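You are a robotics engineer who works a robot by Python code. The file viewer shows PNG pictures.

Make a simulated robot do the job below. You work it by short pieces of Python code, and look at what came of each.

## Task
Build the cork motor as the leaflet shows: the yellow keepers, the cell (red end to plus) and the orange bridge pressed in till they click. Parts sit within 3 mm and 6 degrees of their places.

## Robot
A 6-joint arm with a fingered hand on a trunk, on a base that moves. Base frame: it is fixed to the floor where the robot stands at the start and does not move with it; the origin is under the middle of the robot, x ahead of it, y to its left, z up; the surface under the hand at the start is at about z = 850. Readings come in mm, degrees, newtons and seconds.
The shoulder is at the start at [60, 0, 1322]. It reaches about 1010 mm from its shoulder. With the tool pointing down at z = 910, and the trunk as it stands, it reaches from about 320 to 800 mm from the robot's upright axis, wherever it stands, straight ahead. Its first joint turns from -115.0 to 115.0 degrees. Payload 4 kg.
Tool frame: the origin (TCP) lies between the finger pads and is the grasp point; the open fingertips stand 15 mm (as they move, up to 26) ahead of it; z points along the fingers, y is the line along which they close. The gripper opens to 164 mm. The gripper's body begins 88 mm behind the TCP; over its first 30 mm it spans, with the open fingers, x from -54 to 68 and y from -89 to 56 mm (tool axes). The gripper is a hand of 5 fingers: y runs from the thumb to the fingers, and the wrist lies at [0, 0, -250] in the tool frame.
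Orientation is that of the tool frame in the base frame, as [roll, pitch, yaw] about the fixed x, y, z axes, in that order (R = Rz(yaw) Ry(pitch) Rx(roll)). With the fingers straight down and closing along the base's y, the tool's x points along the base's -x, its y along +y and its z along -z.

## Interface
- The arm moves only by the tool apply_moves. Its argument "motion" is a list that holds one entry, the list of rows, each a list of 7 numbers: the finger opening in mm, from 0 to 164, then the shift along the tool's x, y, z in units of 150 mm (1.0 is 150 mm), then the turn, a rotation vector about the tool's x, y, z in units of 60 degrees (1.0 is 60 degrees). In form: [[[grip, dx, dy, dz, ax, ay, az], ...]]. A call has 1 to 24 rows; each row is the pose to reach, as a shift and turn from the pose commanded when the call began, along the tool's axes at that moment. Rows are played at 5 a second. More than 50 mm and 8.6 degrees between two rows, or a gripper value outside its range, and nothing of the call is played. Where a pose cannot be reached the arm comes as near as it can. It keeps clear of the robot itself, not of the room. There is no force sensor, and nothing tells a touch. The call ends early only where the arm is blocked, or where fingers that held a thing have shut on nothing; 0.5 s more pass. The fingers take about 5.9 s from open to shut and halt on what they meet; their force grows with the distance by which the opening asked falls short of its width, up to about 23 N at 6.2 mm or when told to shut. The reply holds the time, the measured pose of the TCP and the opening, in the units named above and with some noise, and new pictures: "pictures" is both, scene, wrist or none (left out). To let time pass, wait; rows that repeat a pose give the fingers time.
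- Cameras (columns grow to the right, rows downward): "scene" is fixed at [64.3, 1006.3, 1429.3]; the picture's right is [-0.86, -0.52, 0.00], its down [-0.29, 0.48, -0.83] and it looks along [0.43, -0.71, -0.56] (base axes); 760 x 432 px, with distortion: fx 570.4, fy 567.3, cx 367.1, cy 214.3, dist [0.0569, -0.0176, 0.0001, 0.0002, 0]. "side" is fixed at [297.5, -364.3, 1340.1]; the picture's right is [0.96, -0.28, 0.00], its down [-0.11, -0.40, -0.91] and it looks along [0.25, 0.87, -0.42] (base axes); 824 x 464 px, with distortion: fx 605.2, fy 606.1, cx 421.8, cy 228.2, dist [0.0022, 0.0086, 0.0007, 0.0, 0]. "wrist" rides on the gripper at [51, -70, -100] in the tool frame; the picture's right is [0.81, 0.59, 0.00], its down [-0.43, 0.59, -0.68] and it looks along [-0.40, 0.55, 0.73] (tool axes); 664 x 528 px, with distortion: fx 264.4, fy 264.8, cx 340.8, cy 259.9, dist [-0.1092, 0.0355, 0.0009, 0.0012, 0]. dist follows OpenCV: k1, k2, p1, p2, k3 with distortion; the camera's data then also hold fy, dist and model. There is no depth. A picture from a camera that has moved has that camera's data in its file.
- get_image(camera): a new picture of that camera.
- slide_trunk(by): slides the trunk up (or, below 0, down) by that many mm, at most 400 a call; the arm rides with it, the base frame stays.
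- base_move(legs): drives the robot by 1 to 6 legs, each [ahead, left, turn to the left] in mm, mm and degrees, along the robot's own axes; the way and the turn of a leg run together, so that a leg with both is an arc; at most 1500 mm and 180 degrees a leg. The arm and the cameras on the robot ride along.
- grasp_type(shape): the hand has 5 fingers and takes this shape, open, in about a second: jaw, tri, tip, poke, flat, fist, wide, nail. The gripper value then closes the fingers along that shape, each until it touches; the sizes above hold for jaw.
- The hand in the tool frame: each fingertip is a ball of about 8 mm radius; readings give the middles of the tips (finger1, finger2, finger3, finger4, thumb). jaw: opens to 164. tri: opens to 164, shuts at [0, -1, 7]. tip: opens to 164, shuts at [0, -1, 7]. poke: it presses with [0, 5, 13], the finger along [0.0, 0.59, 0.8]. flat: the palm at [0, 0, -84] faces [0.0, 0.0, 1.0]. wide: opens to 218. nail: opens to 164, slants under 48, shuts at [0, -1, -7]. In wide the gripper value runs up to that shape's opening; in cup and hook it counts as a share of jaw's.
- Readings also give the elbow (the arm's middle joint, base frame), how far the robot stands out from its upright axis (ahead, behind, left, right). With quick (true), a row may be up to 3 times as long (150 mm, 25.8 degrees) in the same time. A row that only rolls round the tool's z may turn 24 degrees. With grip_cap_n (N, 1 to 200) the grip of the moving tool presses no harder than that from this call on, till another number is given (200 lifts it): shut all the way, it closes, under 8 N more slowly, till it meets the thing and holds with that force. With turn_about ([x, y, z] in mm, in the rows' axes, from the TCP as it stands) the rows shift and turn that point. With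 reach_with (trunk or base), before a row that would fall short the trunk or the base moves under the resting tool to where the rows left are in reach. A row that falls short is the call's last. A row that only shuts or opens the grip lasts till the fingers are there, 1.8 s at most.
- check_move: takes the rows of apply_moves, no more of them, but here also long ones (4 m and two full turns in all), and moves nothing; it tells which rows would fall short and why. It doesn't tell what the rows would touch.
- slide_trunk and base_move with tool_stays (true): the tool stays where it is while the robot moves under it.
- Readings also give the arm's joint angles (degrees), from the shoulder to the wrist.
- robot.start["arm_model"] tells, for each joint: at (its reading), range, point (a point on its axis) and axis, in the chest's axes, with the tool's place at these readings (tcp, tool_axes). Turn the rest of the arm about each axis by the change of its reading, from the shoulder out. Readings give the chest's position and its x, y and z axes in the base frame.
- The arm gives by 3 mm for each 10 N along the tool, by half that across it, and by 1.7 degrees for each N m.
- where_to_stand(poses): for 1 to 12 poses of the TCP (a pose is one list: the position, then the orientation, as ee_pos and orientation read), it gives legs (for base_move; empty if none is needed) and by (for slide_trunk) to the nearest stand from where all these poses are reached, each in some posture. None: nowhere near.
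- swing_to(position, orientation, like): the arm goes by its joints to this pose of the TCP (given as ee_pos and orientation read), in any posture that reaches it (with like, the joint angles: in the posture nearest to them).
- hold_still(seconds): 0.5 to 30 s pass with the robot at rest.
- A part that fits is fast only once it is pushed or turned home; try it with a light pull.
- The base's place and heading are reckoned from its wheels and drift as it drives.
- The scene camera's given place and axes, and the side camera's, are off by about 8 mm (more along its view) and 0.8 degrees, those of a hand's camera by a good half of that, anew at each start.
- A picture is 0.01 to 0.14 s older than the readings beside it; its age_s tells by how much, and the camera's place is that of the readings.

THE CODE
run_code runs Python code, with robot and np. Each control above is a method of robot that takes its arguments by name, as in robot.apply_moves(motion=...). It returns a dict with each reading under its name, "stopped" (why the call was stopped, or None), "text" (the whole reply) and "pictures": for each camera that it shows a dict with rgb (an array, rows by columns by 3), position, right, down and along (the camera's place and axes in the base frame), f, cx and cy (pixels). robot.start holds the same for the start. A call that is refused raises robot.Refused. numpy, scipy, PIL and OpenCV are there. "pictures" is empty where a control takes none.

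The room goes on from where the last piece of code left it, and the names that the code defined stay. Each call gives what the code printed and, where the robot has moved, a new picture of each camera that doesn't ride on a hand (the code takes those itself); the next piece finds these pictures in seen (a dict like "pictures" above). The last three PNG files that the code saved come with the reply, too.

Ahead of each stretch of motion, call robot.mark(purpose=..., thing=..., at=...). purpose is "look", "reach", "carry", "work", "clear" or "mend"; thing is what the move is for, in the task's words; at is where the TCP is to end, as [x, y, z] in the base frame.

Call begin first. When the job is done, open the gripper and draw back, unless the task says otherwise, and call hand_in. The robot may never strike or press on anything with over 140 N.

Request:
begin()

```text
The code runs in /workdir/runs/start0.
t: 0.0
ee_pos: [498.4, 212.9, 1108.0]
orientation: [-179.8, 0.0, 180.0]
opening: 164.0
shape: jaw
fingertips: [[85.2, -28.0, 6.9], [52.9, 73.1, 7.5], [-52.9, 73.4, 6.6], [-85.1, -28.0, 6.9], [-0.4, -89.4, 6.7]]
joint angles: [-25.8, 24.2, 0.0, 112.7, 0.0, 43.0, -64.3]
elbow: [223.6, 79.0, 1625.8]
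trunk travel left (down, up): [-850.0, 140.0]
robot x, y, heading: [-0.6, 0.4, -0.2]
stands out: [595.0, 308.0, 308.0, 308.0]
chest position: [1.2, 3.0, 1322.3]
chest axes: [[1.0, 0.0, -0.0013], [0.0, 1.0, -0.0016], [0.0013, 0.0016, 1.0]]
at 0 s; pictures: scene, side
```

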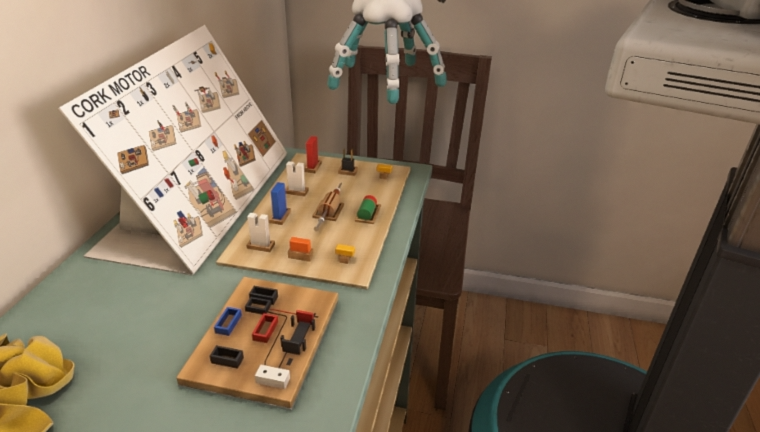

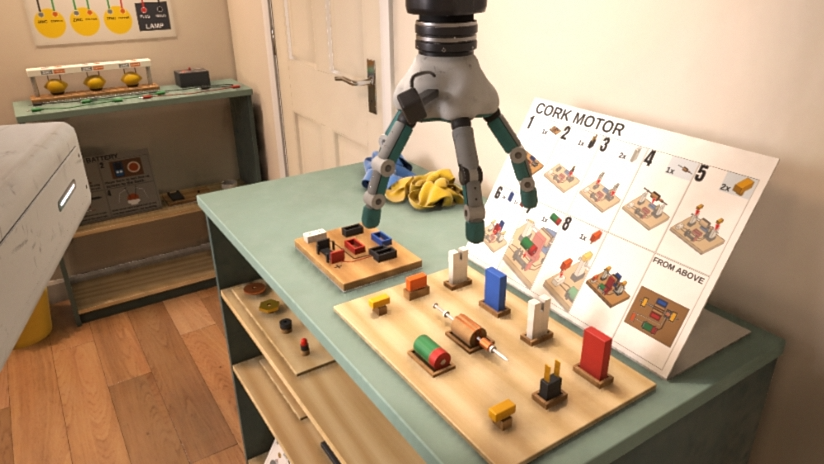

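```python
import numpy as np, cv2, os
from PIL import Image
print(robot.start.keys())
print(robot.start['arm_model'])
print(robot.start['text'])
def save(rgb,name,scale=1,crop=None):
    im=Image.fromarray(np.asarray(rgb).astype(np.uint8))
    if crop: im=im.crop(crop)
    if scale!=1: im=im.resize((int(im.width*scale),int(im.height*scale)),Image.BICUBIC)
    im.save(name)
P={}
for c in ['scene','side','wrist']:
    r=robot.get_image(camera=c)
    P[c]=r['pictures'][c]
    print({k:v for k,v in P[c].items() if k!='rgb'})
    save(P[c]['rgb'],c+'0.png',2)
print(r.keys())
print([m for m in dir(robot) if not m.startswith('_')])
```

```text
dict_keys(['stopped', 'text', 't', 'ee_pos', 'orientation', 'opening', 'shape', 'fingertips', 'joint angles', 'elbow', 'trunk travel left (down, up)', 'robot x, y, heading', 'stands out', 'chest position', 'chest axes', 'pictures', 'arm_model'])
{'at': [-25.77, 24.2, 0.0, 112.73, 0.04, 43.03, -64.26], 'range': [[-112.0, 112.0], [-18.0, 155.0], [0.0, 0.0], [2.0, 147.0], [-164.0, 164.0], [-81.0, 81.0], [-172.0, 172.0]], 'point': [[58.5, -2.0, -99.6], [58.3, -2.2, 0.4], [97.3, 16.5, 97.0], [220.2, 75.7, 306.5], [325.4, 126.6, 238.8], [494.7, 208.5, 38.3], [494.8, 208.7, -31.7]], 'axis': [[0.0013, 0.0016, -1.0], [-0.4348, 0.9005, 0.0009], [0.0, 0.0, 0.0], [-0.4348, 0.9005, 0.0009], [0.6158, 0.2981, -0.7293], [-0.4344, 0.9007, 0.0014], [0.0015, 0.0023, -1.0]], 'slides': [False, False, False, False, False, False, False], 'tcp': [495.1, 209.1, -211.7], 'tool_axes': [[-1.0, -0.0001, -0.0015], [-0.0001, 1.0, 0.0023], [0.0015, 0.0023, -1.0]]}
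t: 0.0
ee_pos: [498.4, 212.9, 1108.0]
orientation: [-179.8, 0.0, 180.0]
opening: 164.0
shape: jaw
fingertips: [[85.2, -28.0, 6.9], [52.9, 73.1, 7.5], [-52.9, 73.4, 6.6], [-85.1, -28.0, 6.9], [-0.4, -89.4, 6.7]]
joint angles: [-25.8, 24.2, 0.0, 112.7, 0.0, 43.0, -64.3]
elbow: [223.6, 79.0, 1625.8]
trunk travel left (down, up): [-850.0, 140.0]
robot x, y, heading: [-0.6, 0.4, -0.2]
stands out: [595.0, 308.0, 308.0, 308.0]
chest position: [1.2, 3.0, 1322.3]
chest axes: [[1.0, 0.0, -0.0013], [0.0, 1.0, -0.0016], [0.0013, 0.0016, 1.0]]
{'position': array([  64.3, 1006.3, 1429.3]), 'right': array([-0.8569, -0.5155,  0.    ]), 'down': array([-0.2865,  0.4762, -0.8314]), 'along': array([ 0.4286, -0.7124, -0.5557]), 'f': 570.4, 'cx': 367.1, 'cy': 214.3, 'fy': 567.3, 'dist': array([ 0.0569, -0.0176,  0.0001,  0.0002,  0.    ]), 'model': 'radial', 'age_s': 0.089}
{'position': array([ 297.5, -364.3, 1340.1]), 'right': array([ 0.961 , -0.2766,  0.    ]), 'down': array([-0.1149, -0.3992, -0.9096]), 'along': array([ 0.2516,  0.8742, -0.4154]), 'f': 605.2, 'cx': 421.8, 'cy': 228.2, 'fy': 606.1, 'dist': array([0.0022, 0.0086, 0.0007, 0.    , 0.    ]), 'model': 'radial', 'age_s': 0.049}
{'position': array([ 447.6,  143.9, 1208.4]), 'right': array([-8.087e-01,  5.882e-01, -4.000e-04]), 'down': array([0.434 , 0.597 , 0.6747]), 'along': array([ 0.3972,  0.5454, -0.7381]), 'f': 264.4, 'cx': 340.8, 'cy': 259.9, 'fy': 264.8, 'dist': array([-0.1092,  0.0355,  0.0009,  0.0012,  0.    ]), 'model': 'radial', 'age_s': 0.048}
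dict_keys(['stopped', 'text', 'taken', 'pictures'])
['Refused', 'start']
at 0 s; pictures: scene0.png, side0.png, wrist0.png
```

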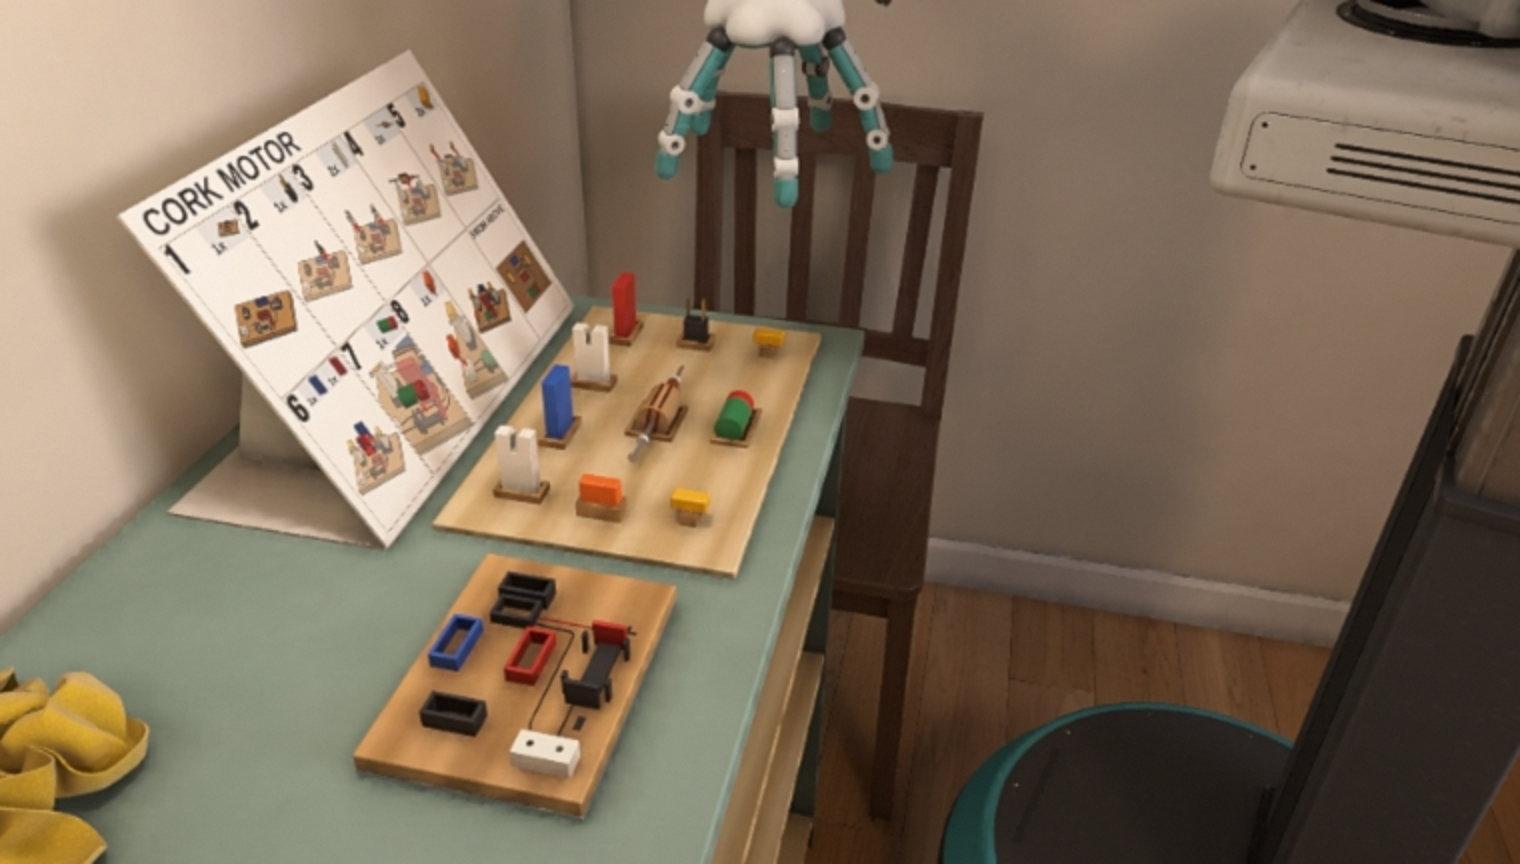

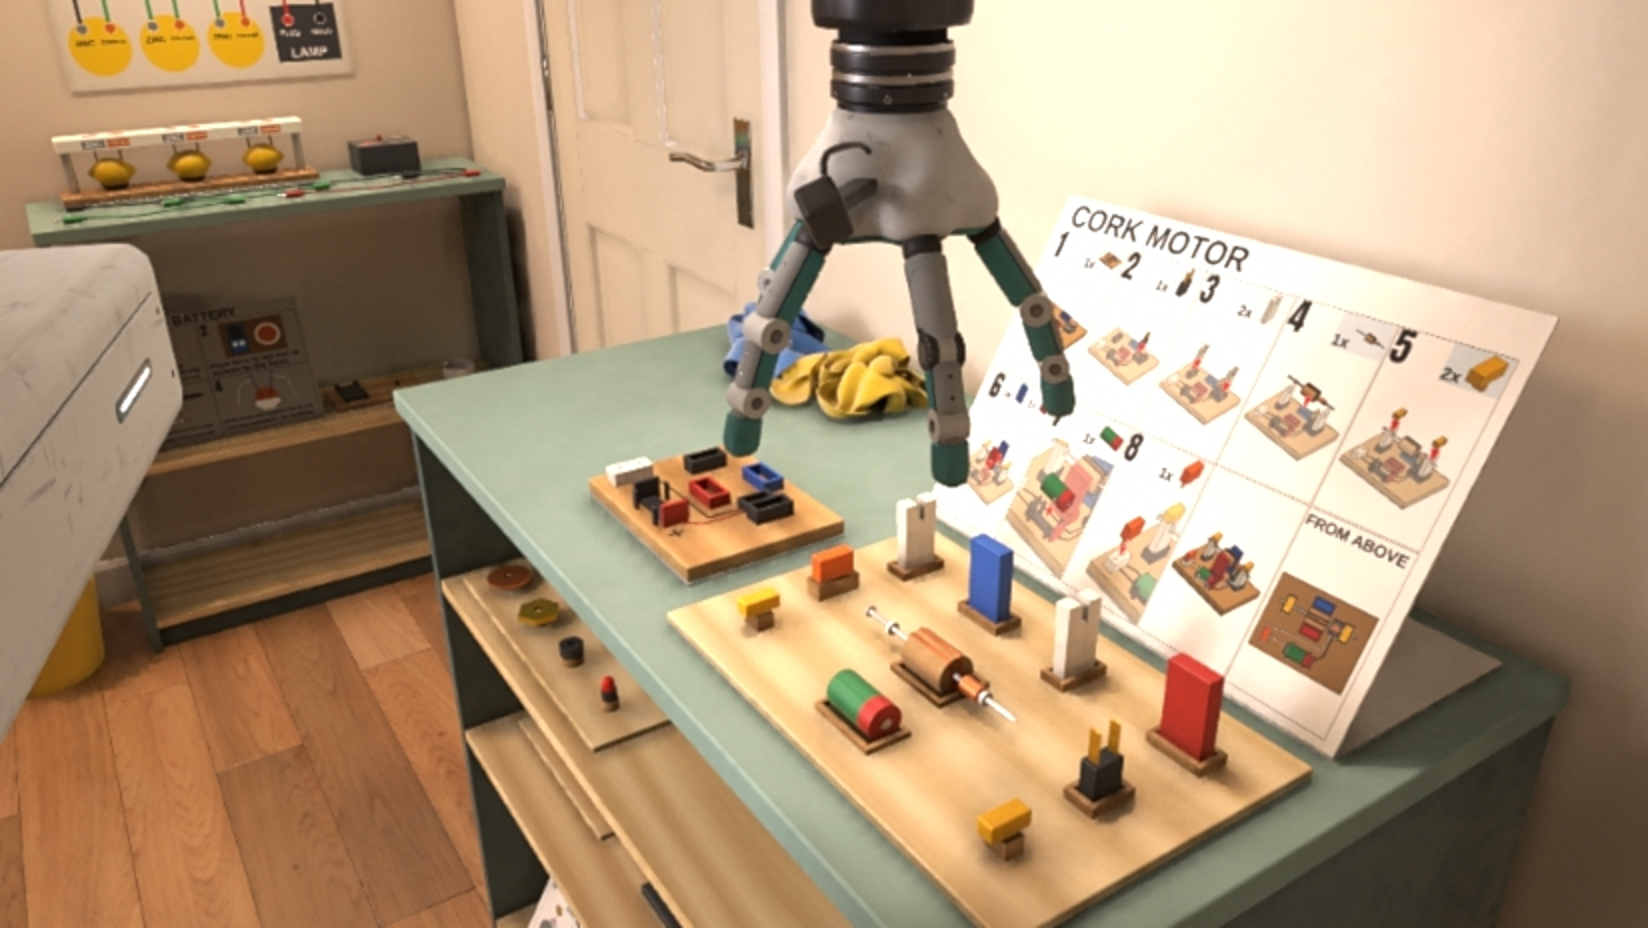

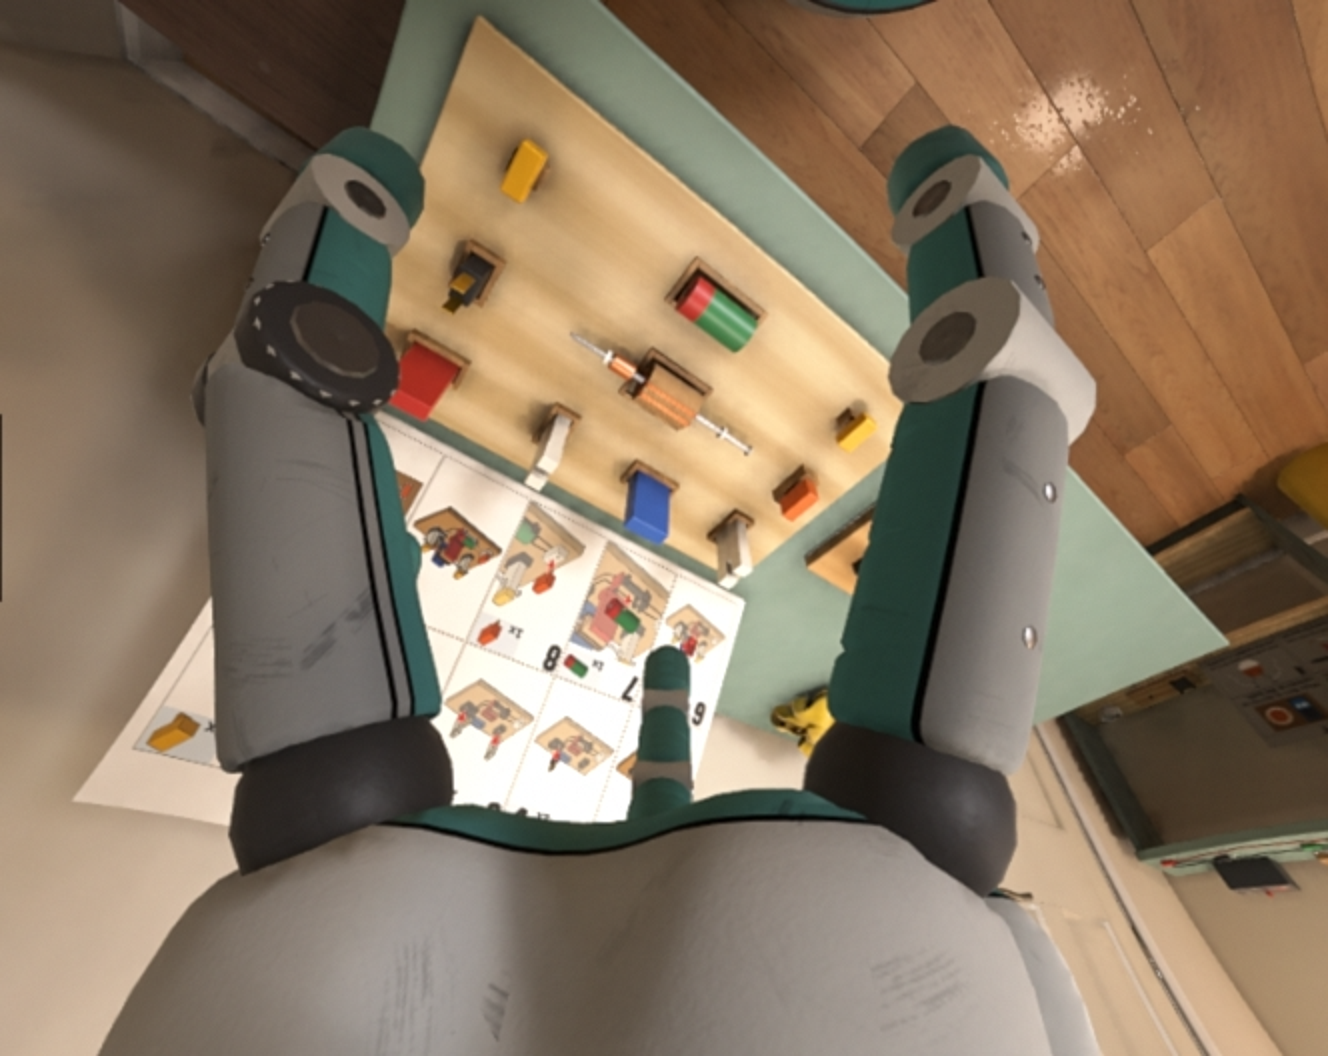

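```python
def grab(c,n=6):
    acc=None
    for i in range(n):
        r=robot.get_image(camera=c); p=r['pictures'][c]
        a=np.asarray(p['rgb']).astype(np.float32)
        acc=a if acc is None else acc+a
    p=dict(p); p['rgb']=(acc/n)
    return p
P0={c:grab(c,10) for c in ['scene','side','wrist']}
def rect(p,quad,W,H):
    M=cv2.getPerspectiveTransform(np.float32(quad),np.float32([[0,0],[W,0],[W,H],[0,H]]))
    return np.clip(cv2.warpPerspective(p['rgb'],M,(W,H),flags=cv2.INTER_CUBIC),0,255)
a=rect(P0['side'],[[534,97],[779,158],[667,378],[452,270]],1500,1000)
b=rect(P0['scene'],[[59,107],[204,25],[287,155],[193,273]],1500,1000)
save(a,'a.png');save(b,'b.png')
print(np.abs(P0['side']['rgb']-P['side']['rgb']).mean())
```

```text
0.7262869
at 0 s; pictures: a.png, b.png
```

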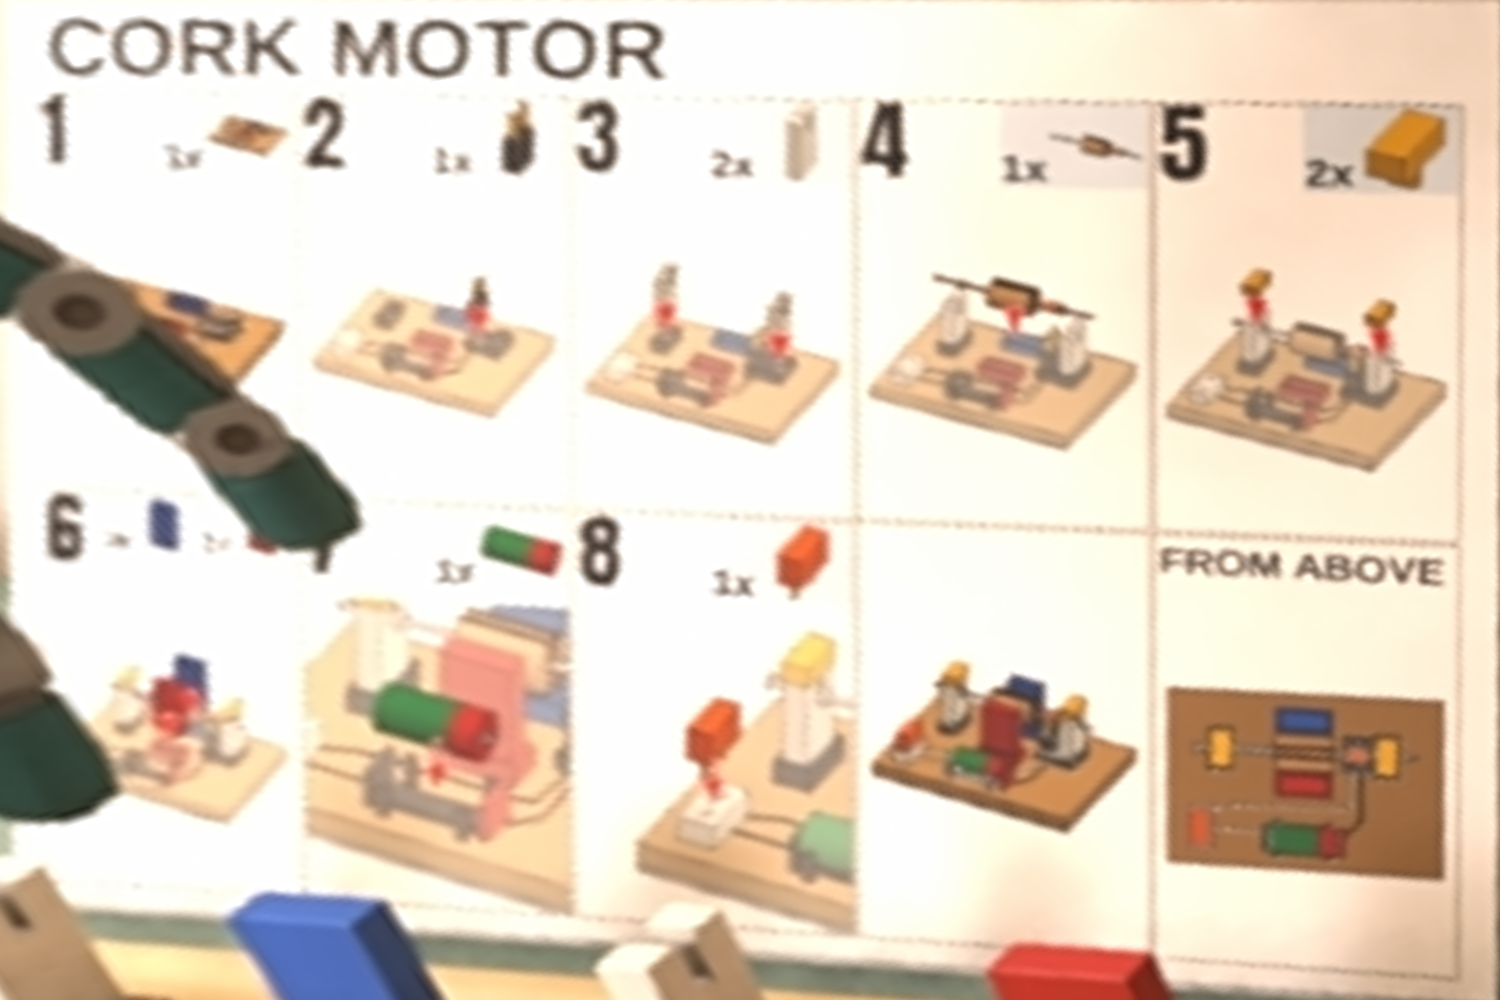

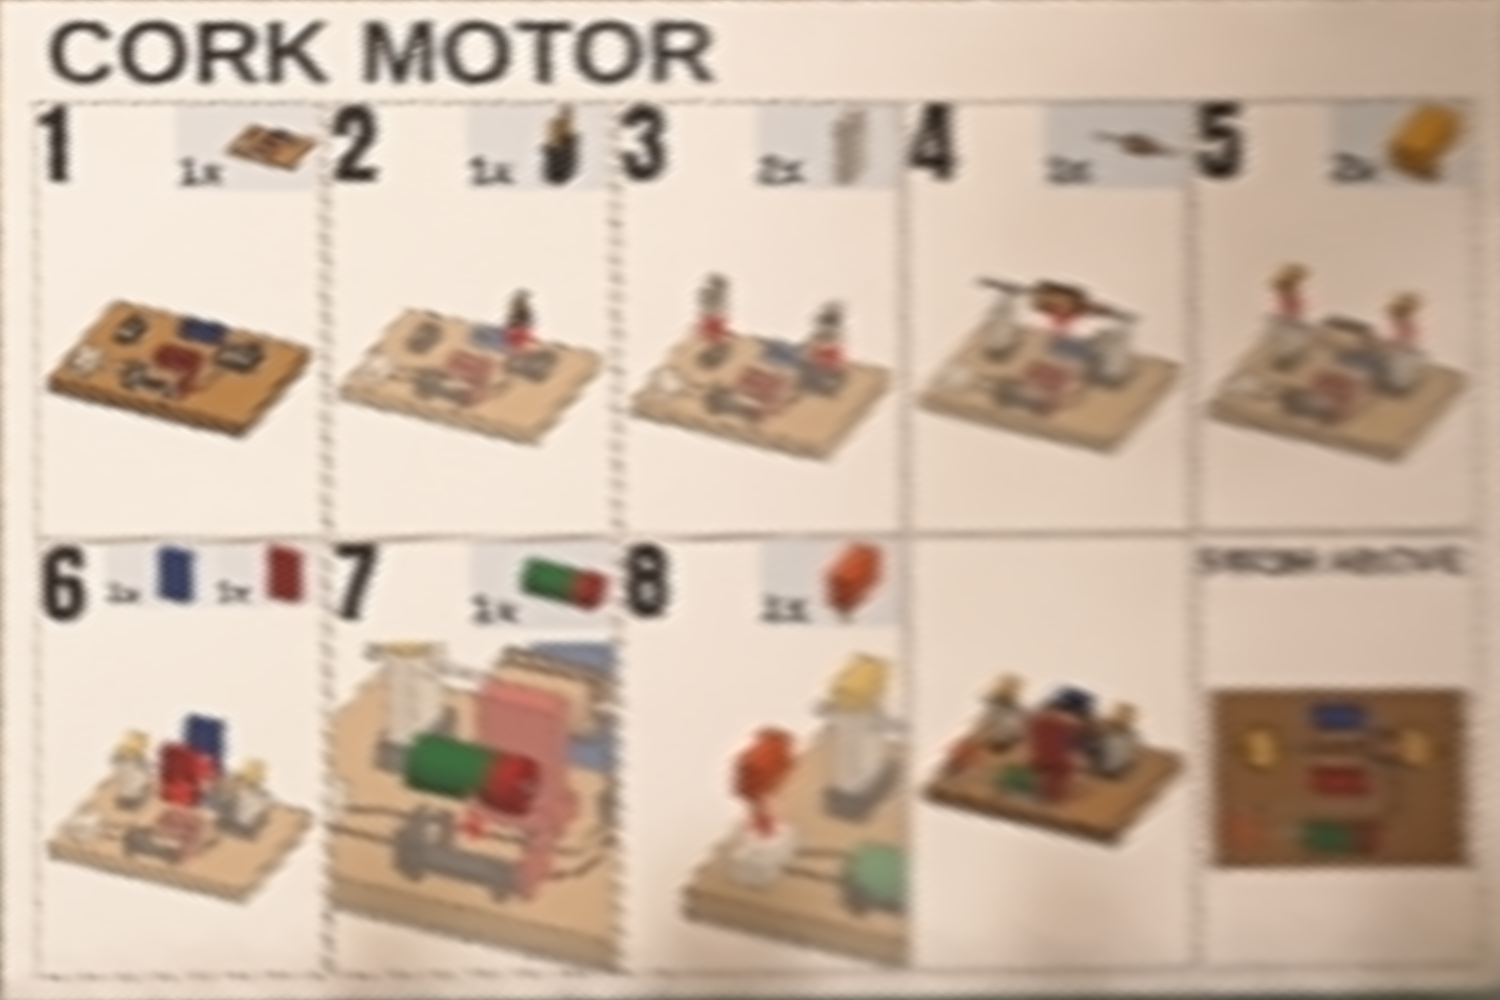

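```python
from PIL import ImageDraw, ImageFont
from scipy.spatial.transform import Rotation as Rot
from scipy.optimize import least_squares
def camR(p):
    R=np.array([p['right'],p['down'],p['along']],float)
    U,S,Vt=np.linalg.svd(R); return U@Vt
def Kof(p): return np.array([[p['f'],0,p['cx']],[0,p['fy'],p['cy']],[0,0,1.]])
def proj(p,X):
    X=np.atleast_2d(np.array(X,float)); Y=(X-p['position'])@camR(p).T
    x=Y[:,0]/Y[:,2]; y=Y[:,1]/Y[:,2]; k1,k2,p1,p2,k3=p['dist']; r2=x*x+y*y
    d=1+k1*r2+k2*r2*r2+k3*r2**3
    xd=x*d+2*p1*x*y+p2*(r2+2*x*x); yd=y*d+p1*(r2+2*y*y)+2*p2*x*y
    return np.stack([xd*p['f']+p['cx'],yd*p['fy']+p['cy']],1)
def ray(p,uv):
    uv=np.array(uv,float).reshape(-1,1,2)
    n=cv2.undistortPointsIter(uv,Kof(p),np.array(p['dist']),None,None,(3,50,1e-10)).reshape(-1,2)
    d=np.c_[n,np.ones(len(n))]@camR(p); return d/np.linalg.norm(d,axis=1,keepdims=True)
def onz(p,uv,z):
    d=ray(p,uv); t=(z-p['position'][2])/d[:,2]; return p['position']+d*t[:,None]
def tri(obs):
    A=np.zeros((3,3));b=np.zeros(3)
    for p,uv in obs:
        d=ray(p,uv)[0];M=np.eye(3)-np.outer(d,d);A+=M;b+=M@p['position']
    X=np.linalg.solve(A,b)
    return X,[np.round(proj(p,X)[0]-uv,1) for p,uv in obs]
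def zoom(p,box,s,name=None,step=10,lines=None,pts=None,gamma=1.0):
    x0,y0,x1,y1=box
    W=int((x1-x0)*s);H=int((y1-y0)*s)
    M=np.array([[s,0,-x0*s],[0,s,-y0*s]],float)   # zoomed px = (u-x0)*s
    a=np.clip(cv2.warpAffine(np.asarray(p['rgb'],np.float32),M,(W,H),flags=cv2.INTER_CUBIC),0,255)
    a=255*(a/255)**gamma
    im=Image.fromarray(a.astype(np.uint8)); d=ImageDraw.Draw(im)
    if step:
        for u in range(int(np.ceil(x0/step))*step,int(x1),step):
            d.line([((u-x0)*s,0),((u-x0)*s,8)],fill=(0,0,255)); d.text(((u-x0)*s+2,8),str(u),fill=(0,0,255))
        for v in range(int(np.ceil(y0/step))*step,int(y1),step):
            d.line([(0,(v-y0)*s),(8,(v-y0)*s)],fill=(0,0,255)); d.text((10,(v-y0)*s-5),str(v),fill=(0,0,255))
    if lines is not None:
        for L in lines:
            col=(0,255,255)
            if len(L)==3: col=L[2]
            q=(proj(p,np.linspace(L[0],L[1],6))-[x0,y0])*s
            d.line([tuple(t) for t in q],fill=col,width=1)
    if pts is not None:
        for q in (proj(p,pts)-[x0,y0])*s:
            d.ellipse([q[0]-3,q[1]-3,q[0]+3,q[1]+3],outline=(255,0,255))
    if name: im.save(name)
    return im
zoom(P0['scene'],(170,265,350,415),8,'a.png',gamma=0.8)
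zoom(P0['side'],(285,215,435,300),10,'b.png',gamma=0.8)
zoom(P0['scene'],(210,125,420,295),7,'c.png',gamma=0.9)
```

```text
at 0 s; pictures: a.png, b.png, c.png
```

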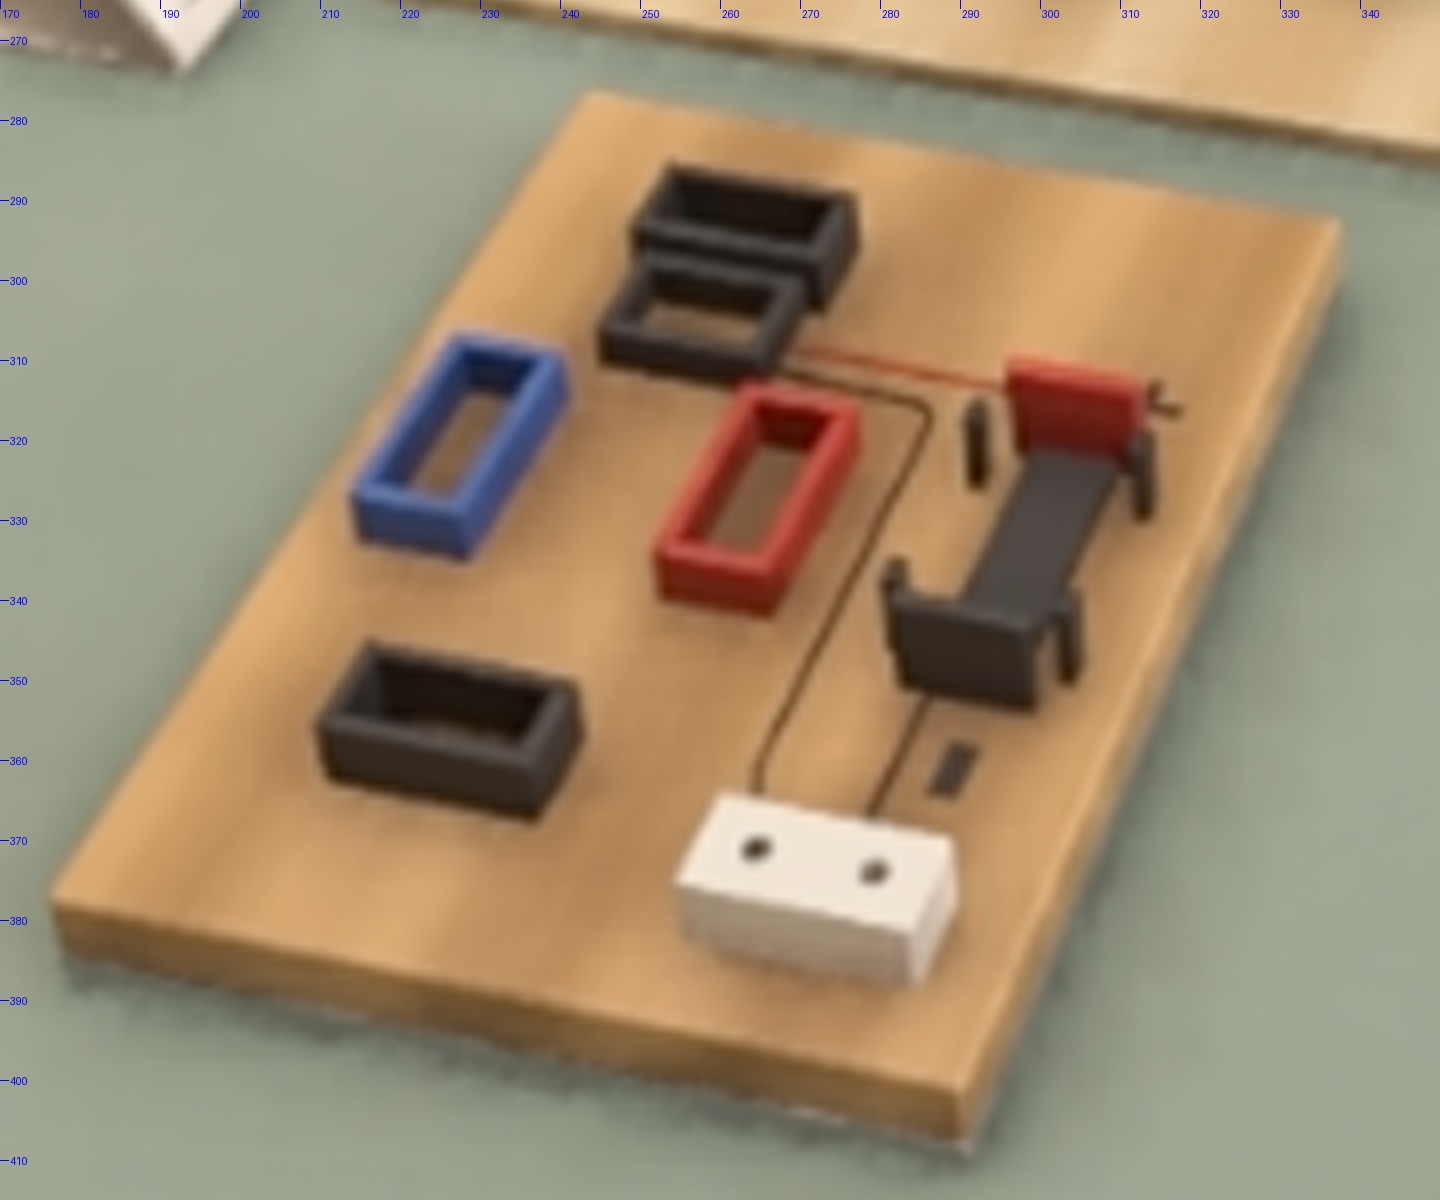

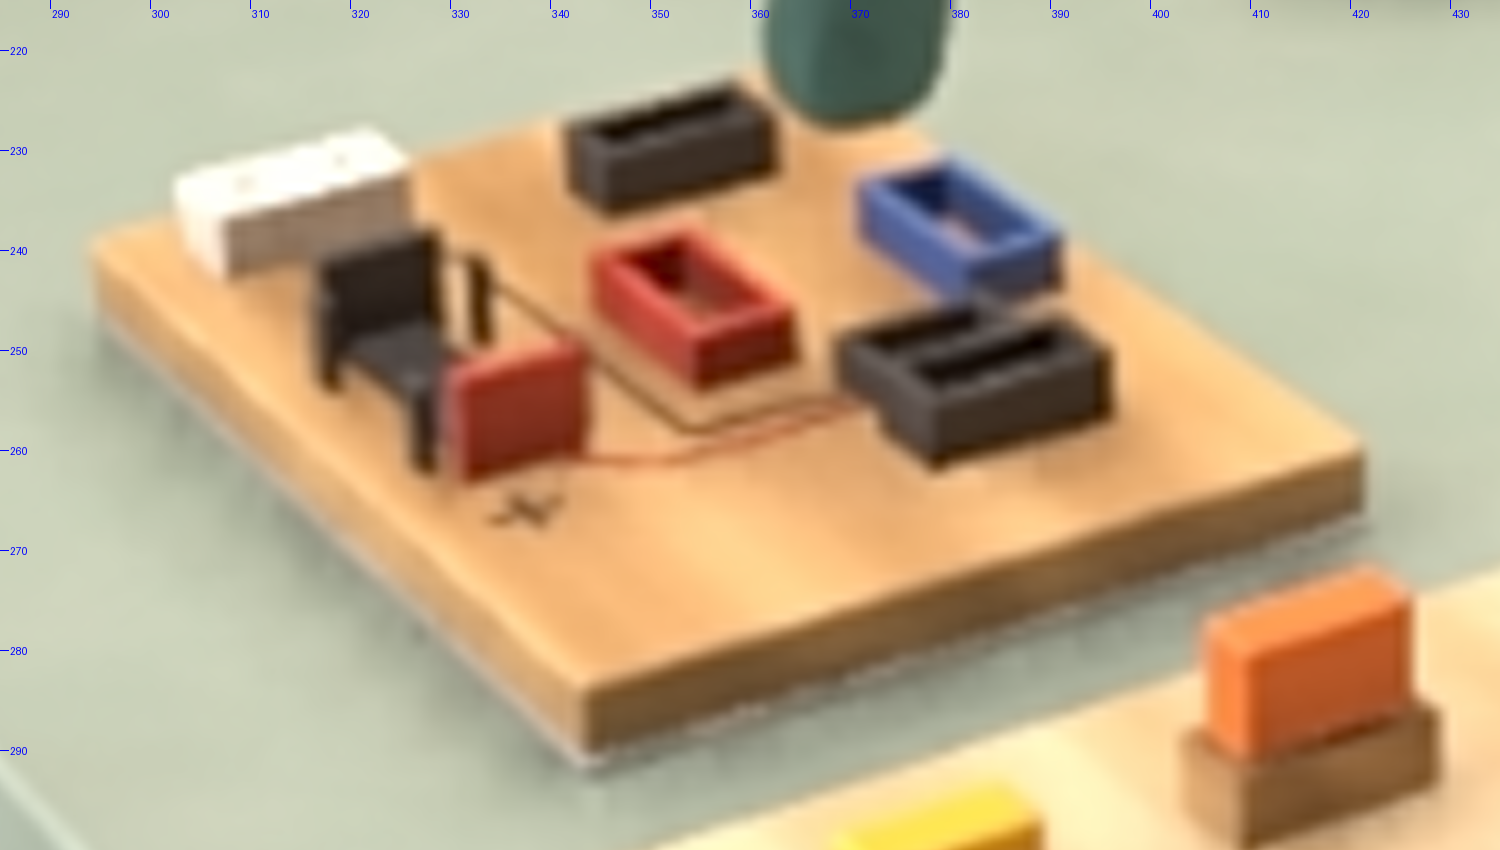

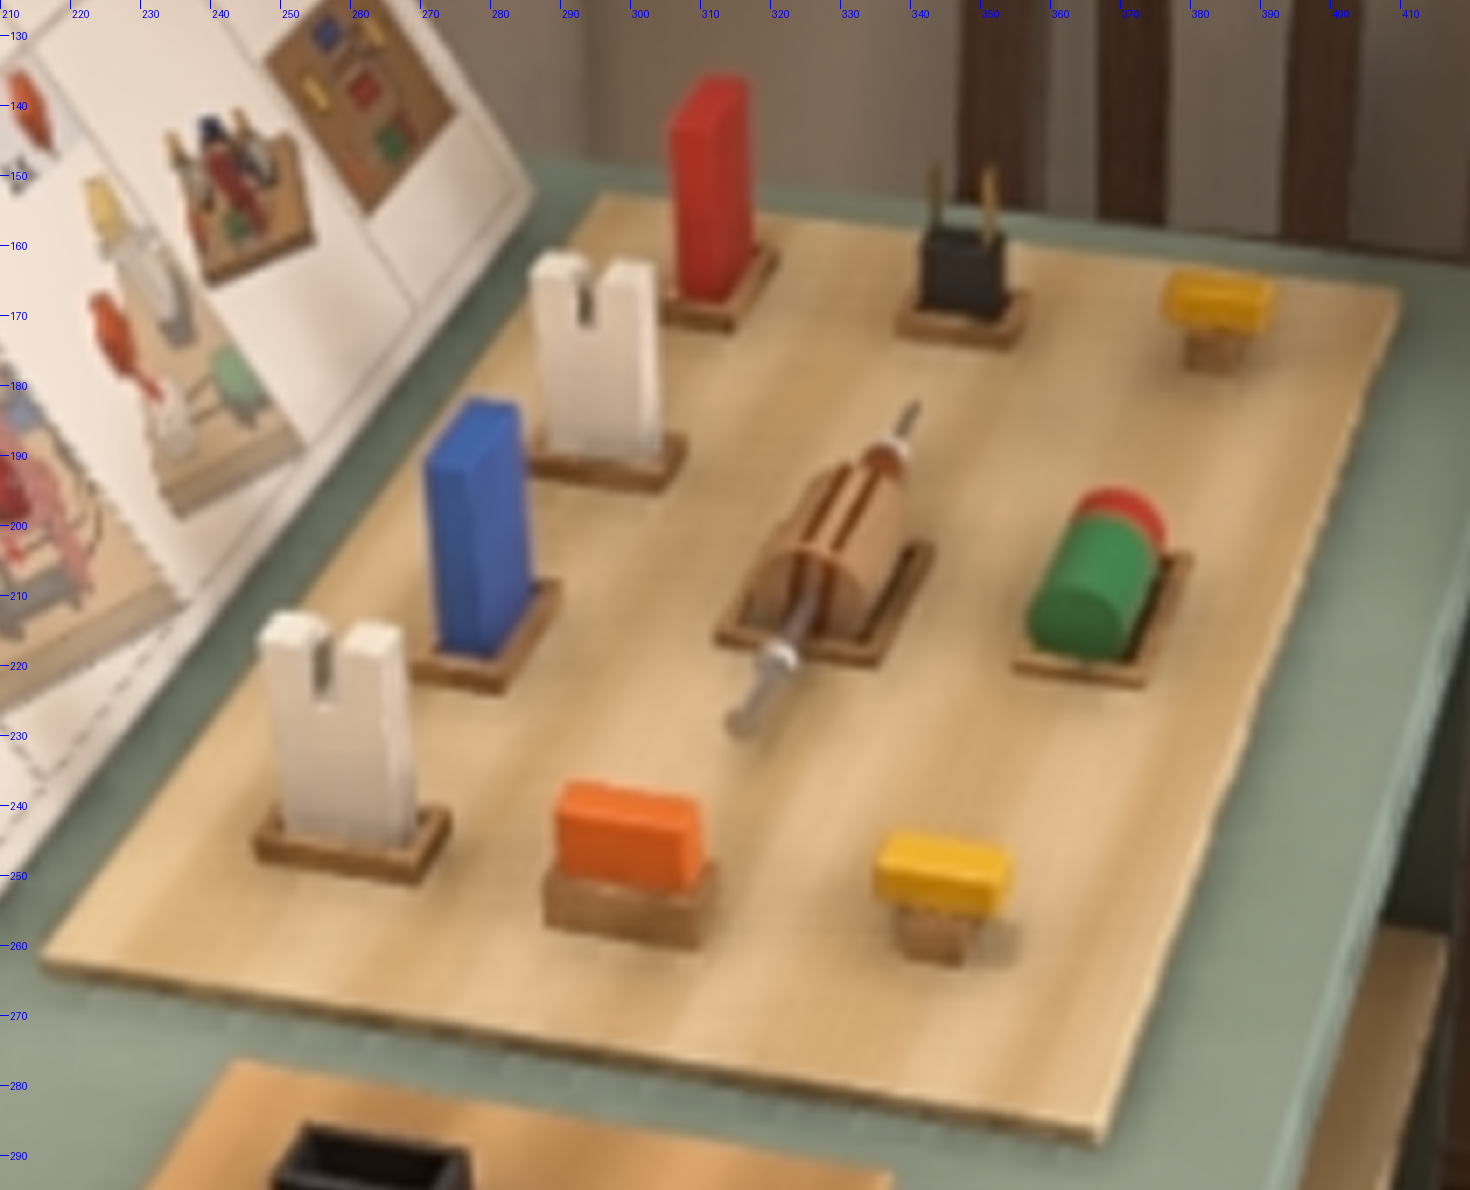

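```python
zoom(P0['side'],(325,235,525,385),8,'a.png',gamma=1.1)
zoom(P0['side'],(465,285,665,463),7,'b.png',gamma=1.1)
zoom(P0['wrist'],(180,0,460,310),5,'c.png',gamma=1)
```

```text
at 0 s; pictures: a.png, b.png, c.png
```

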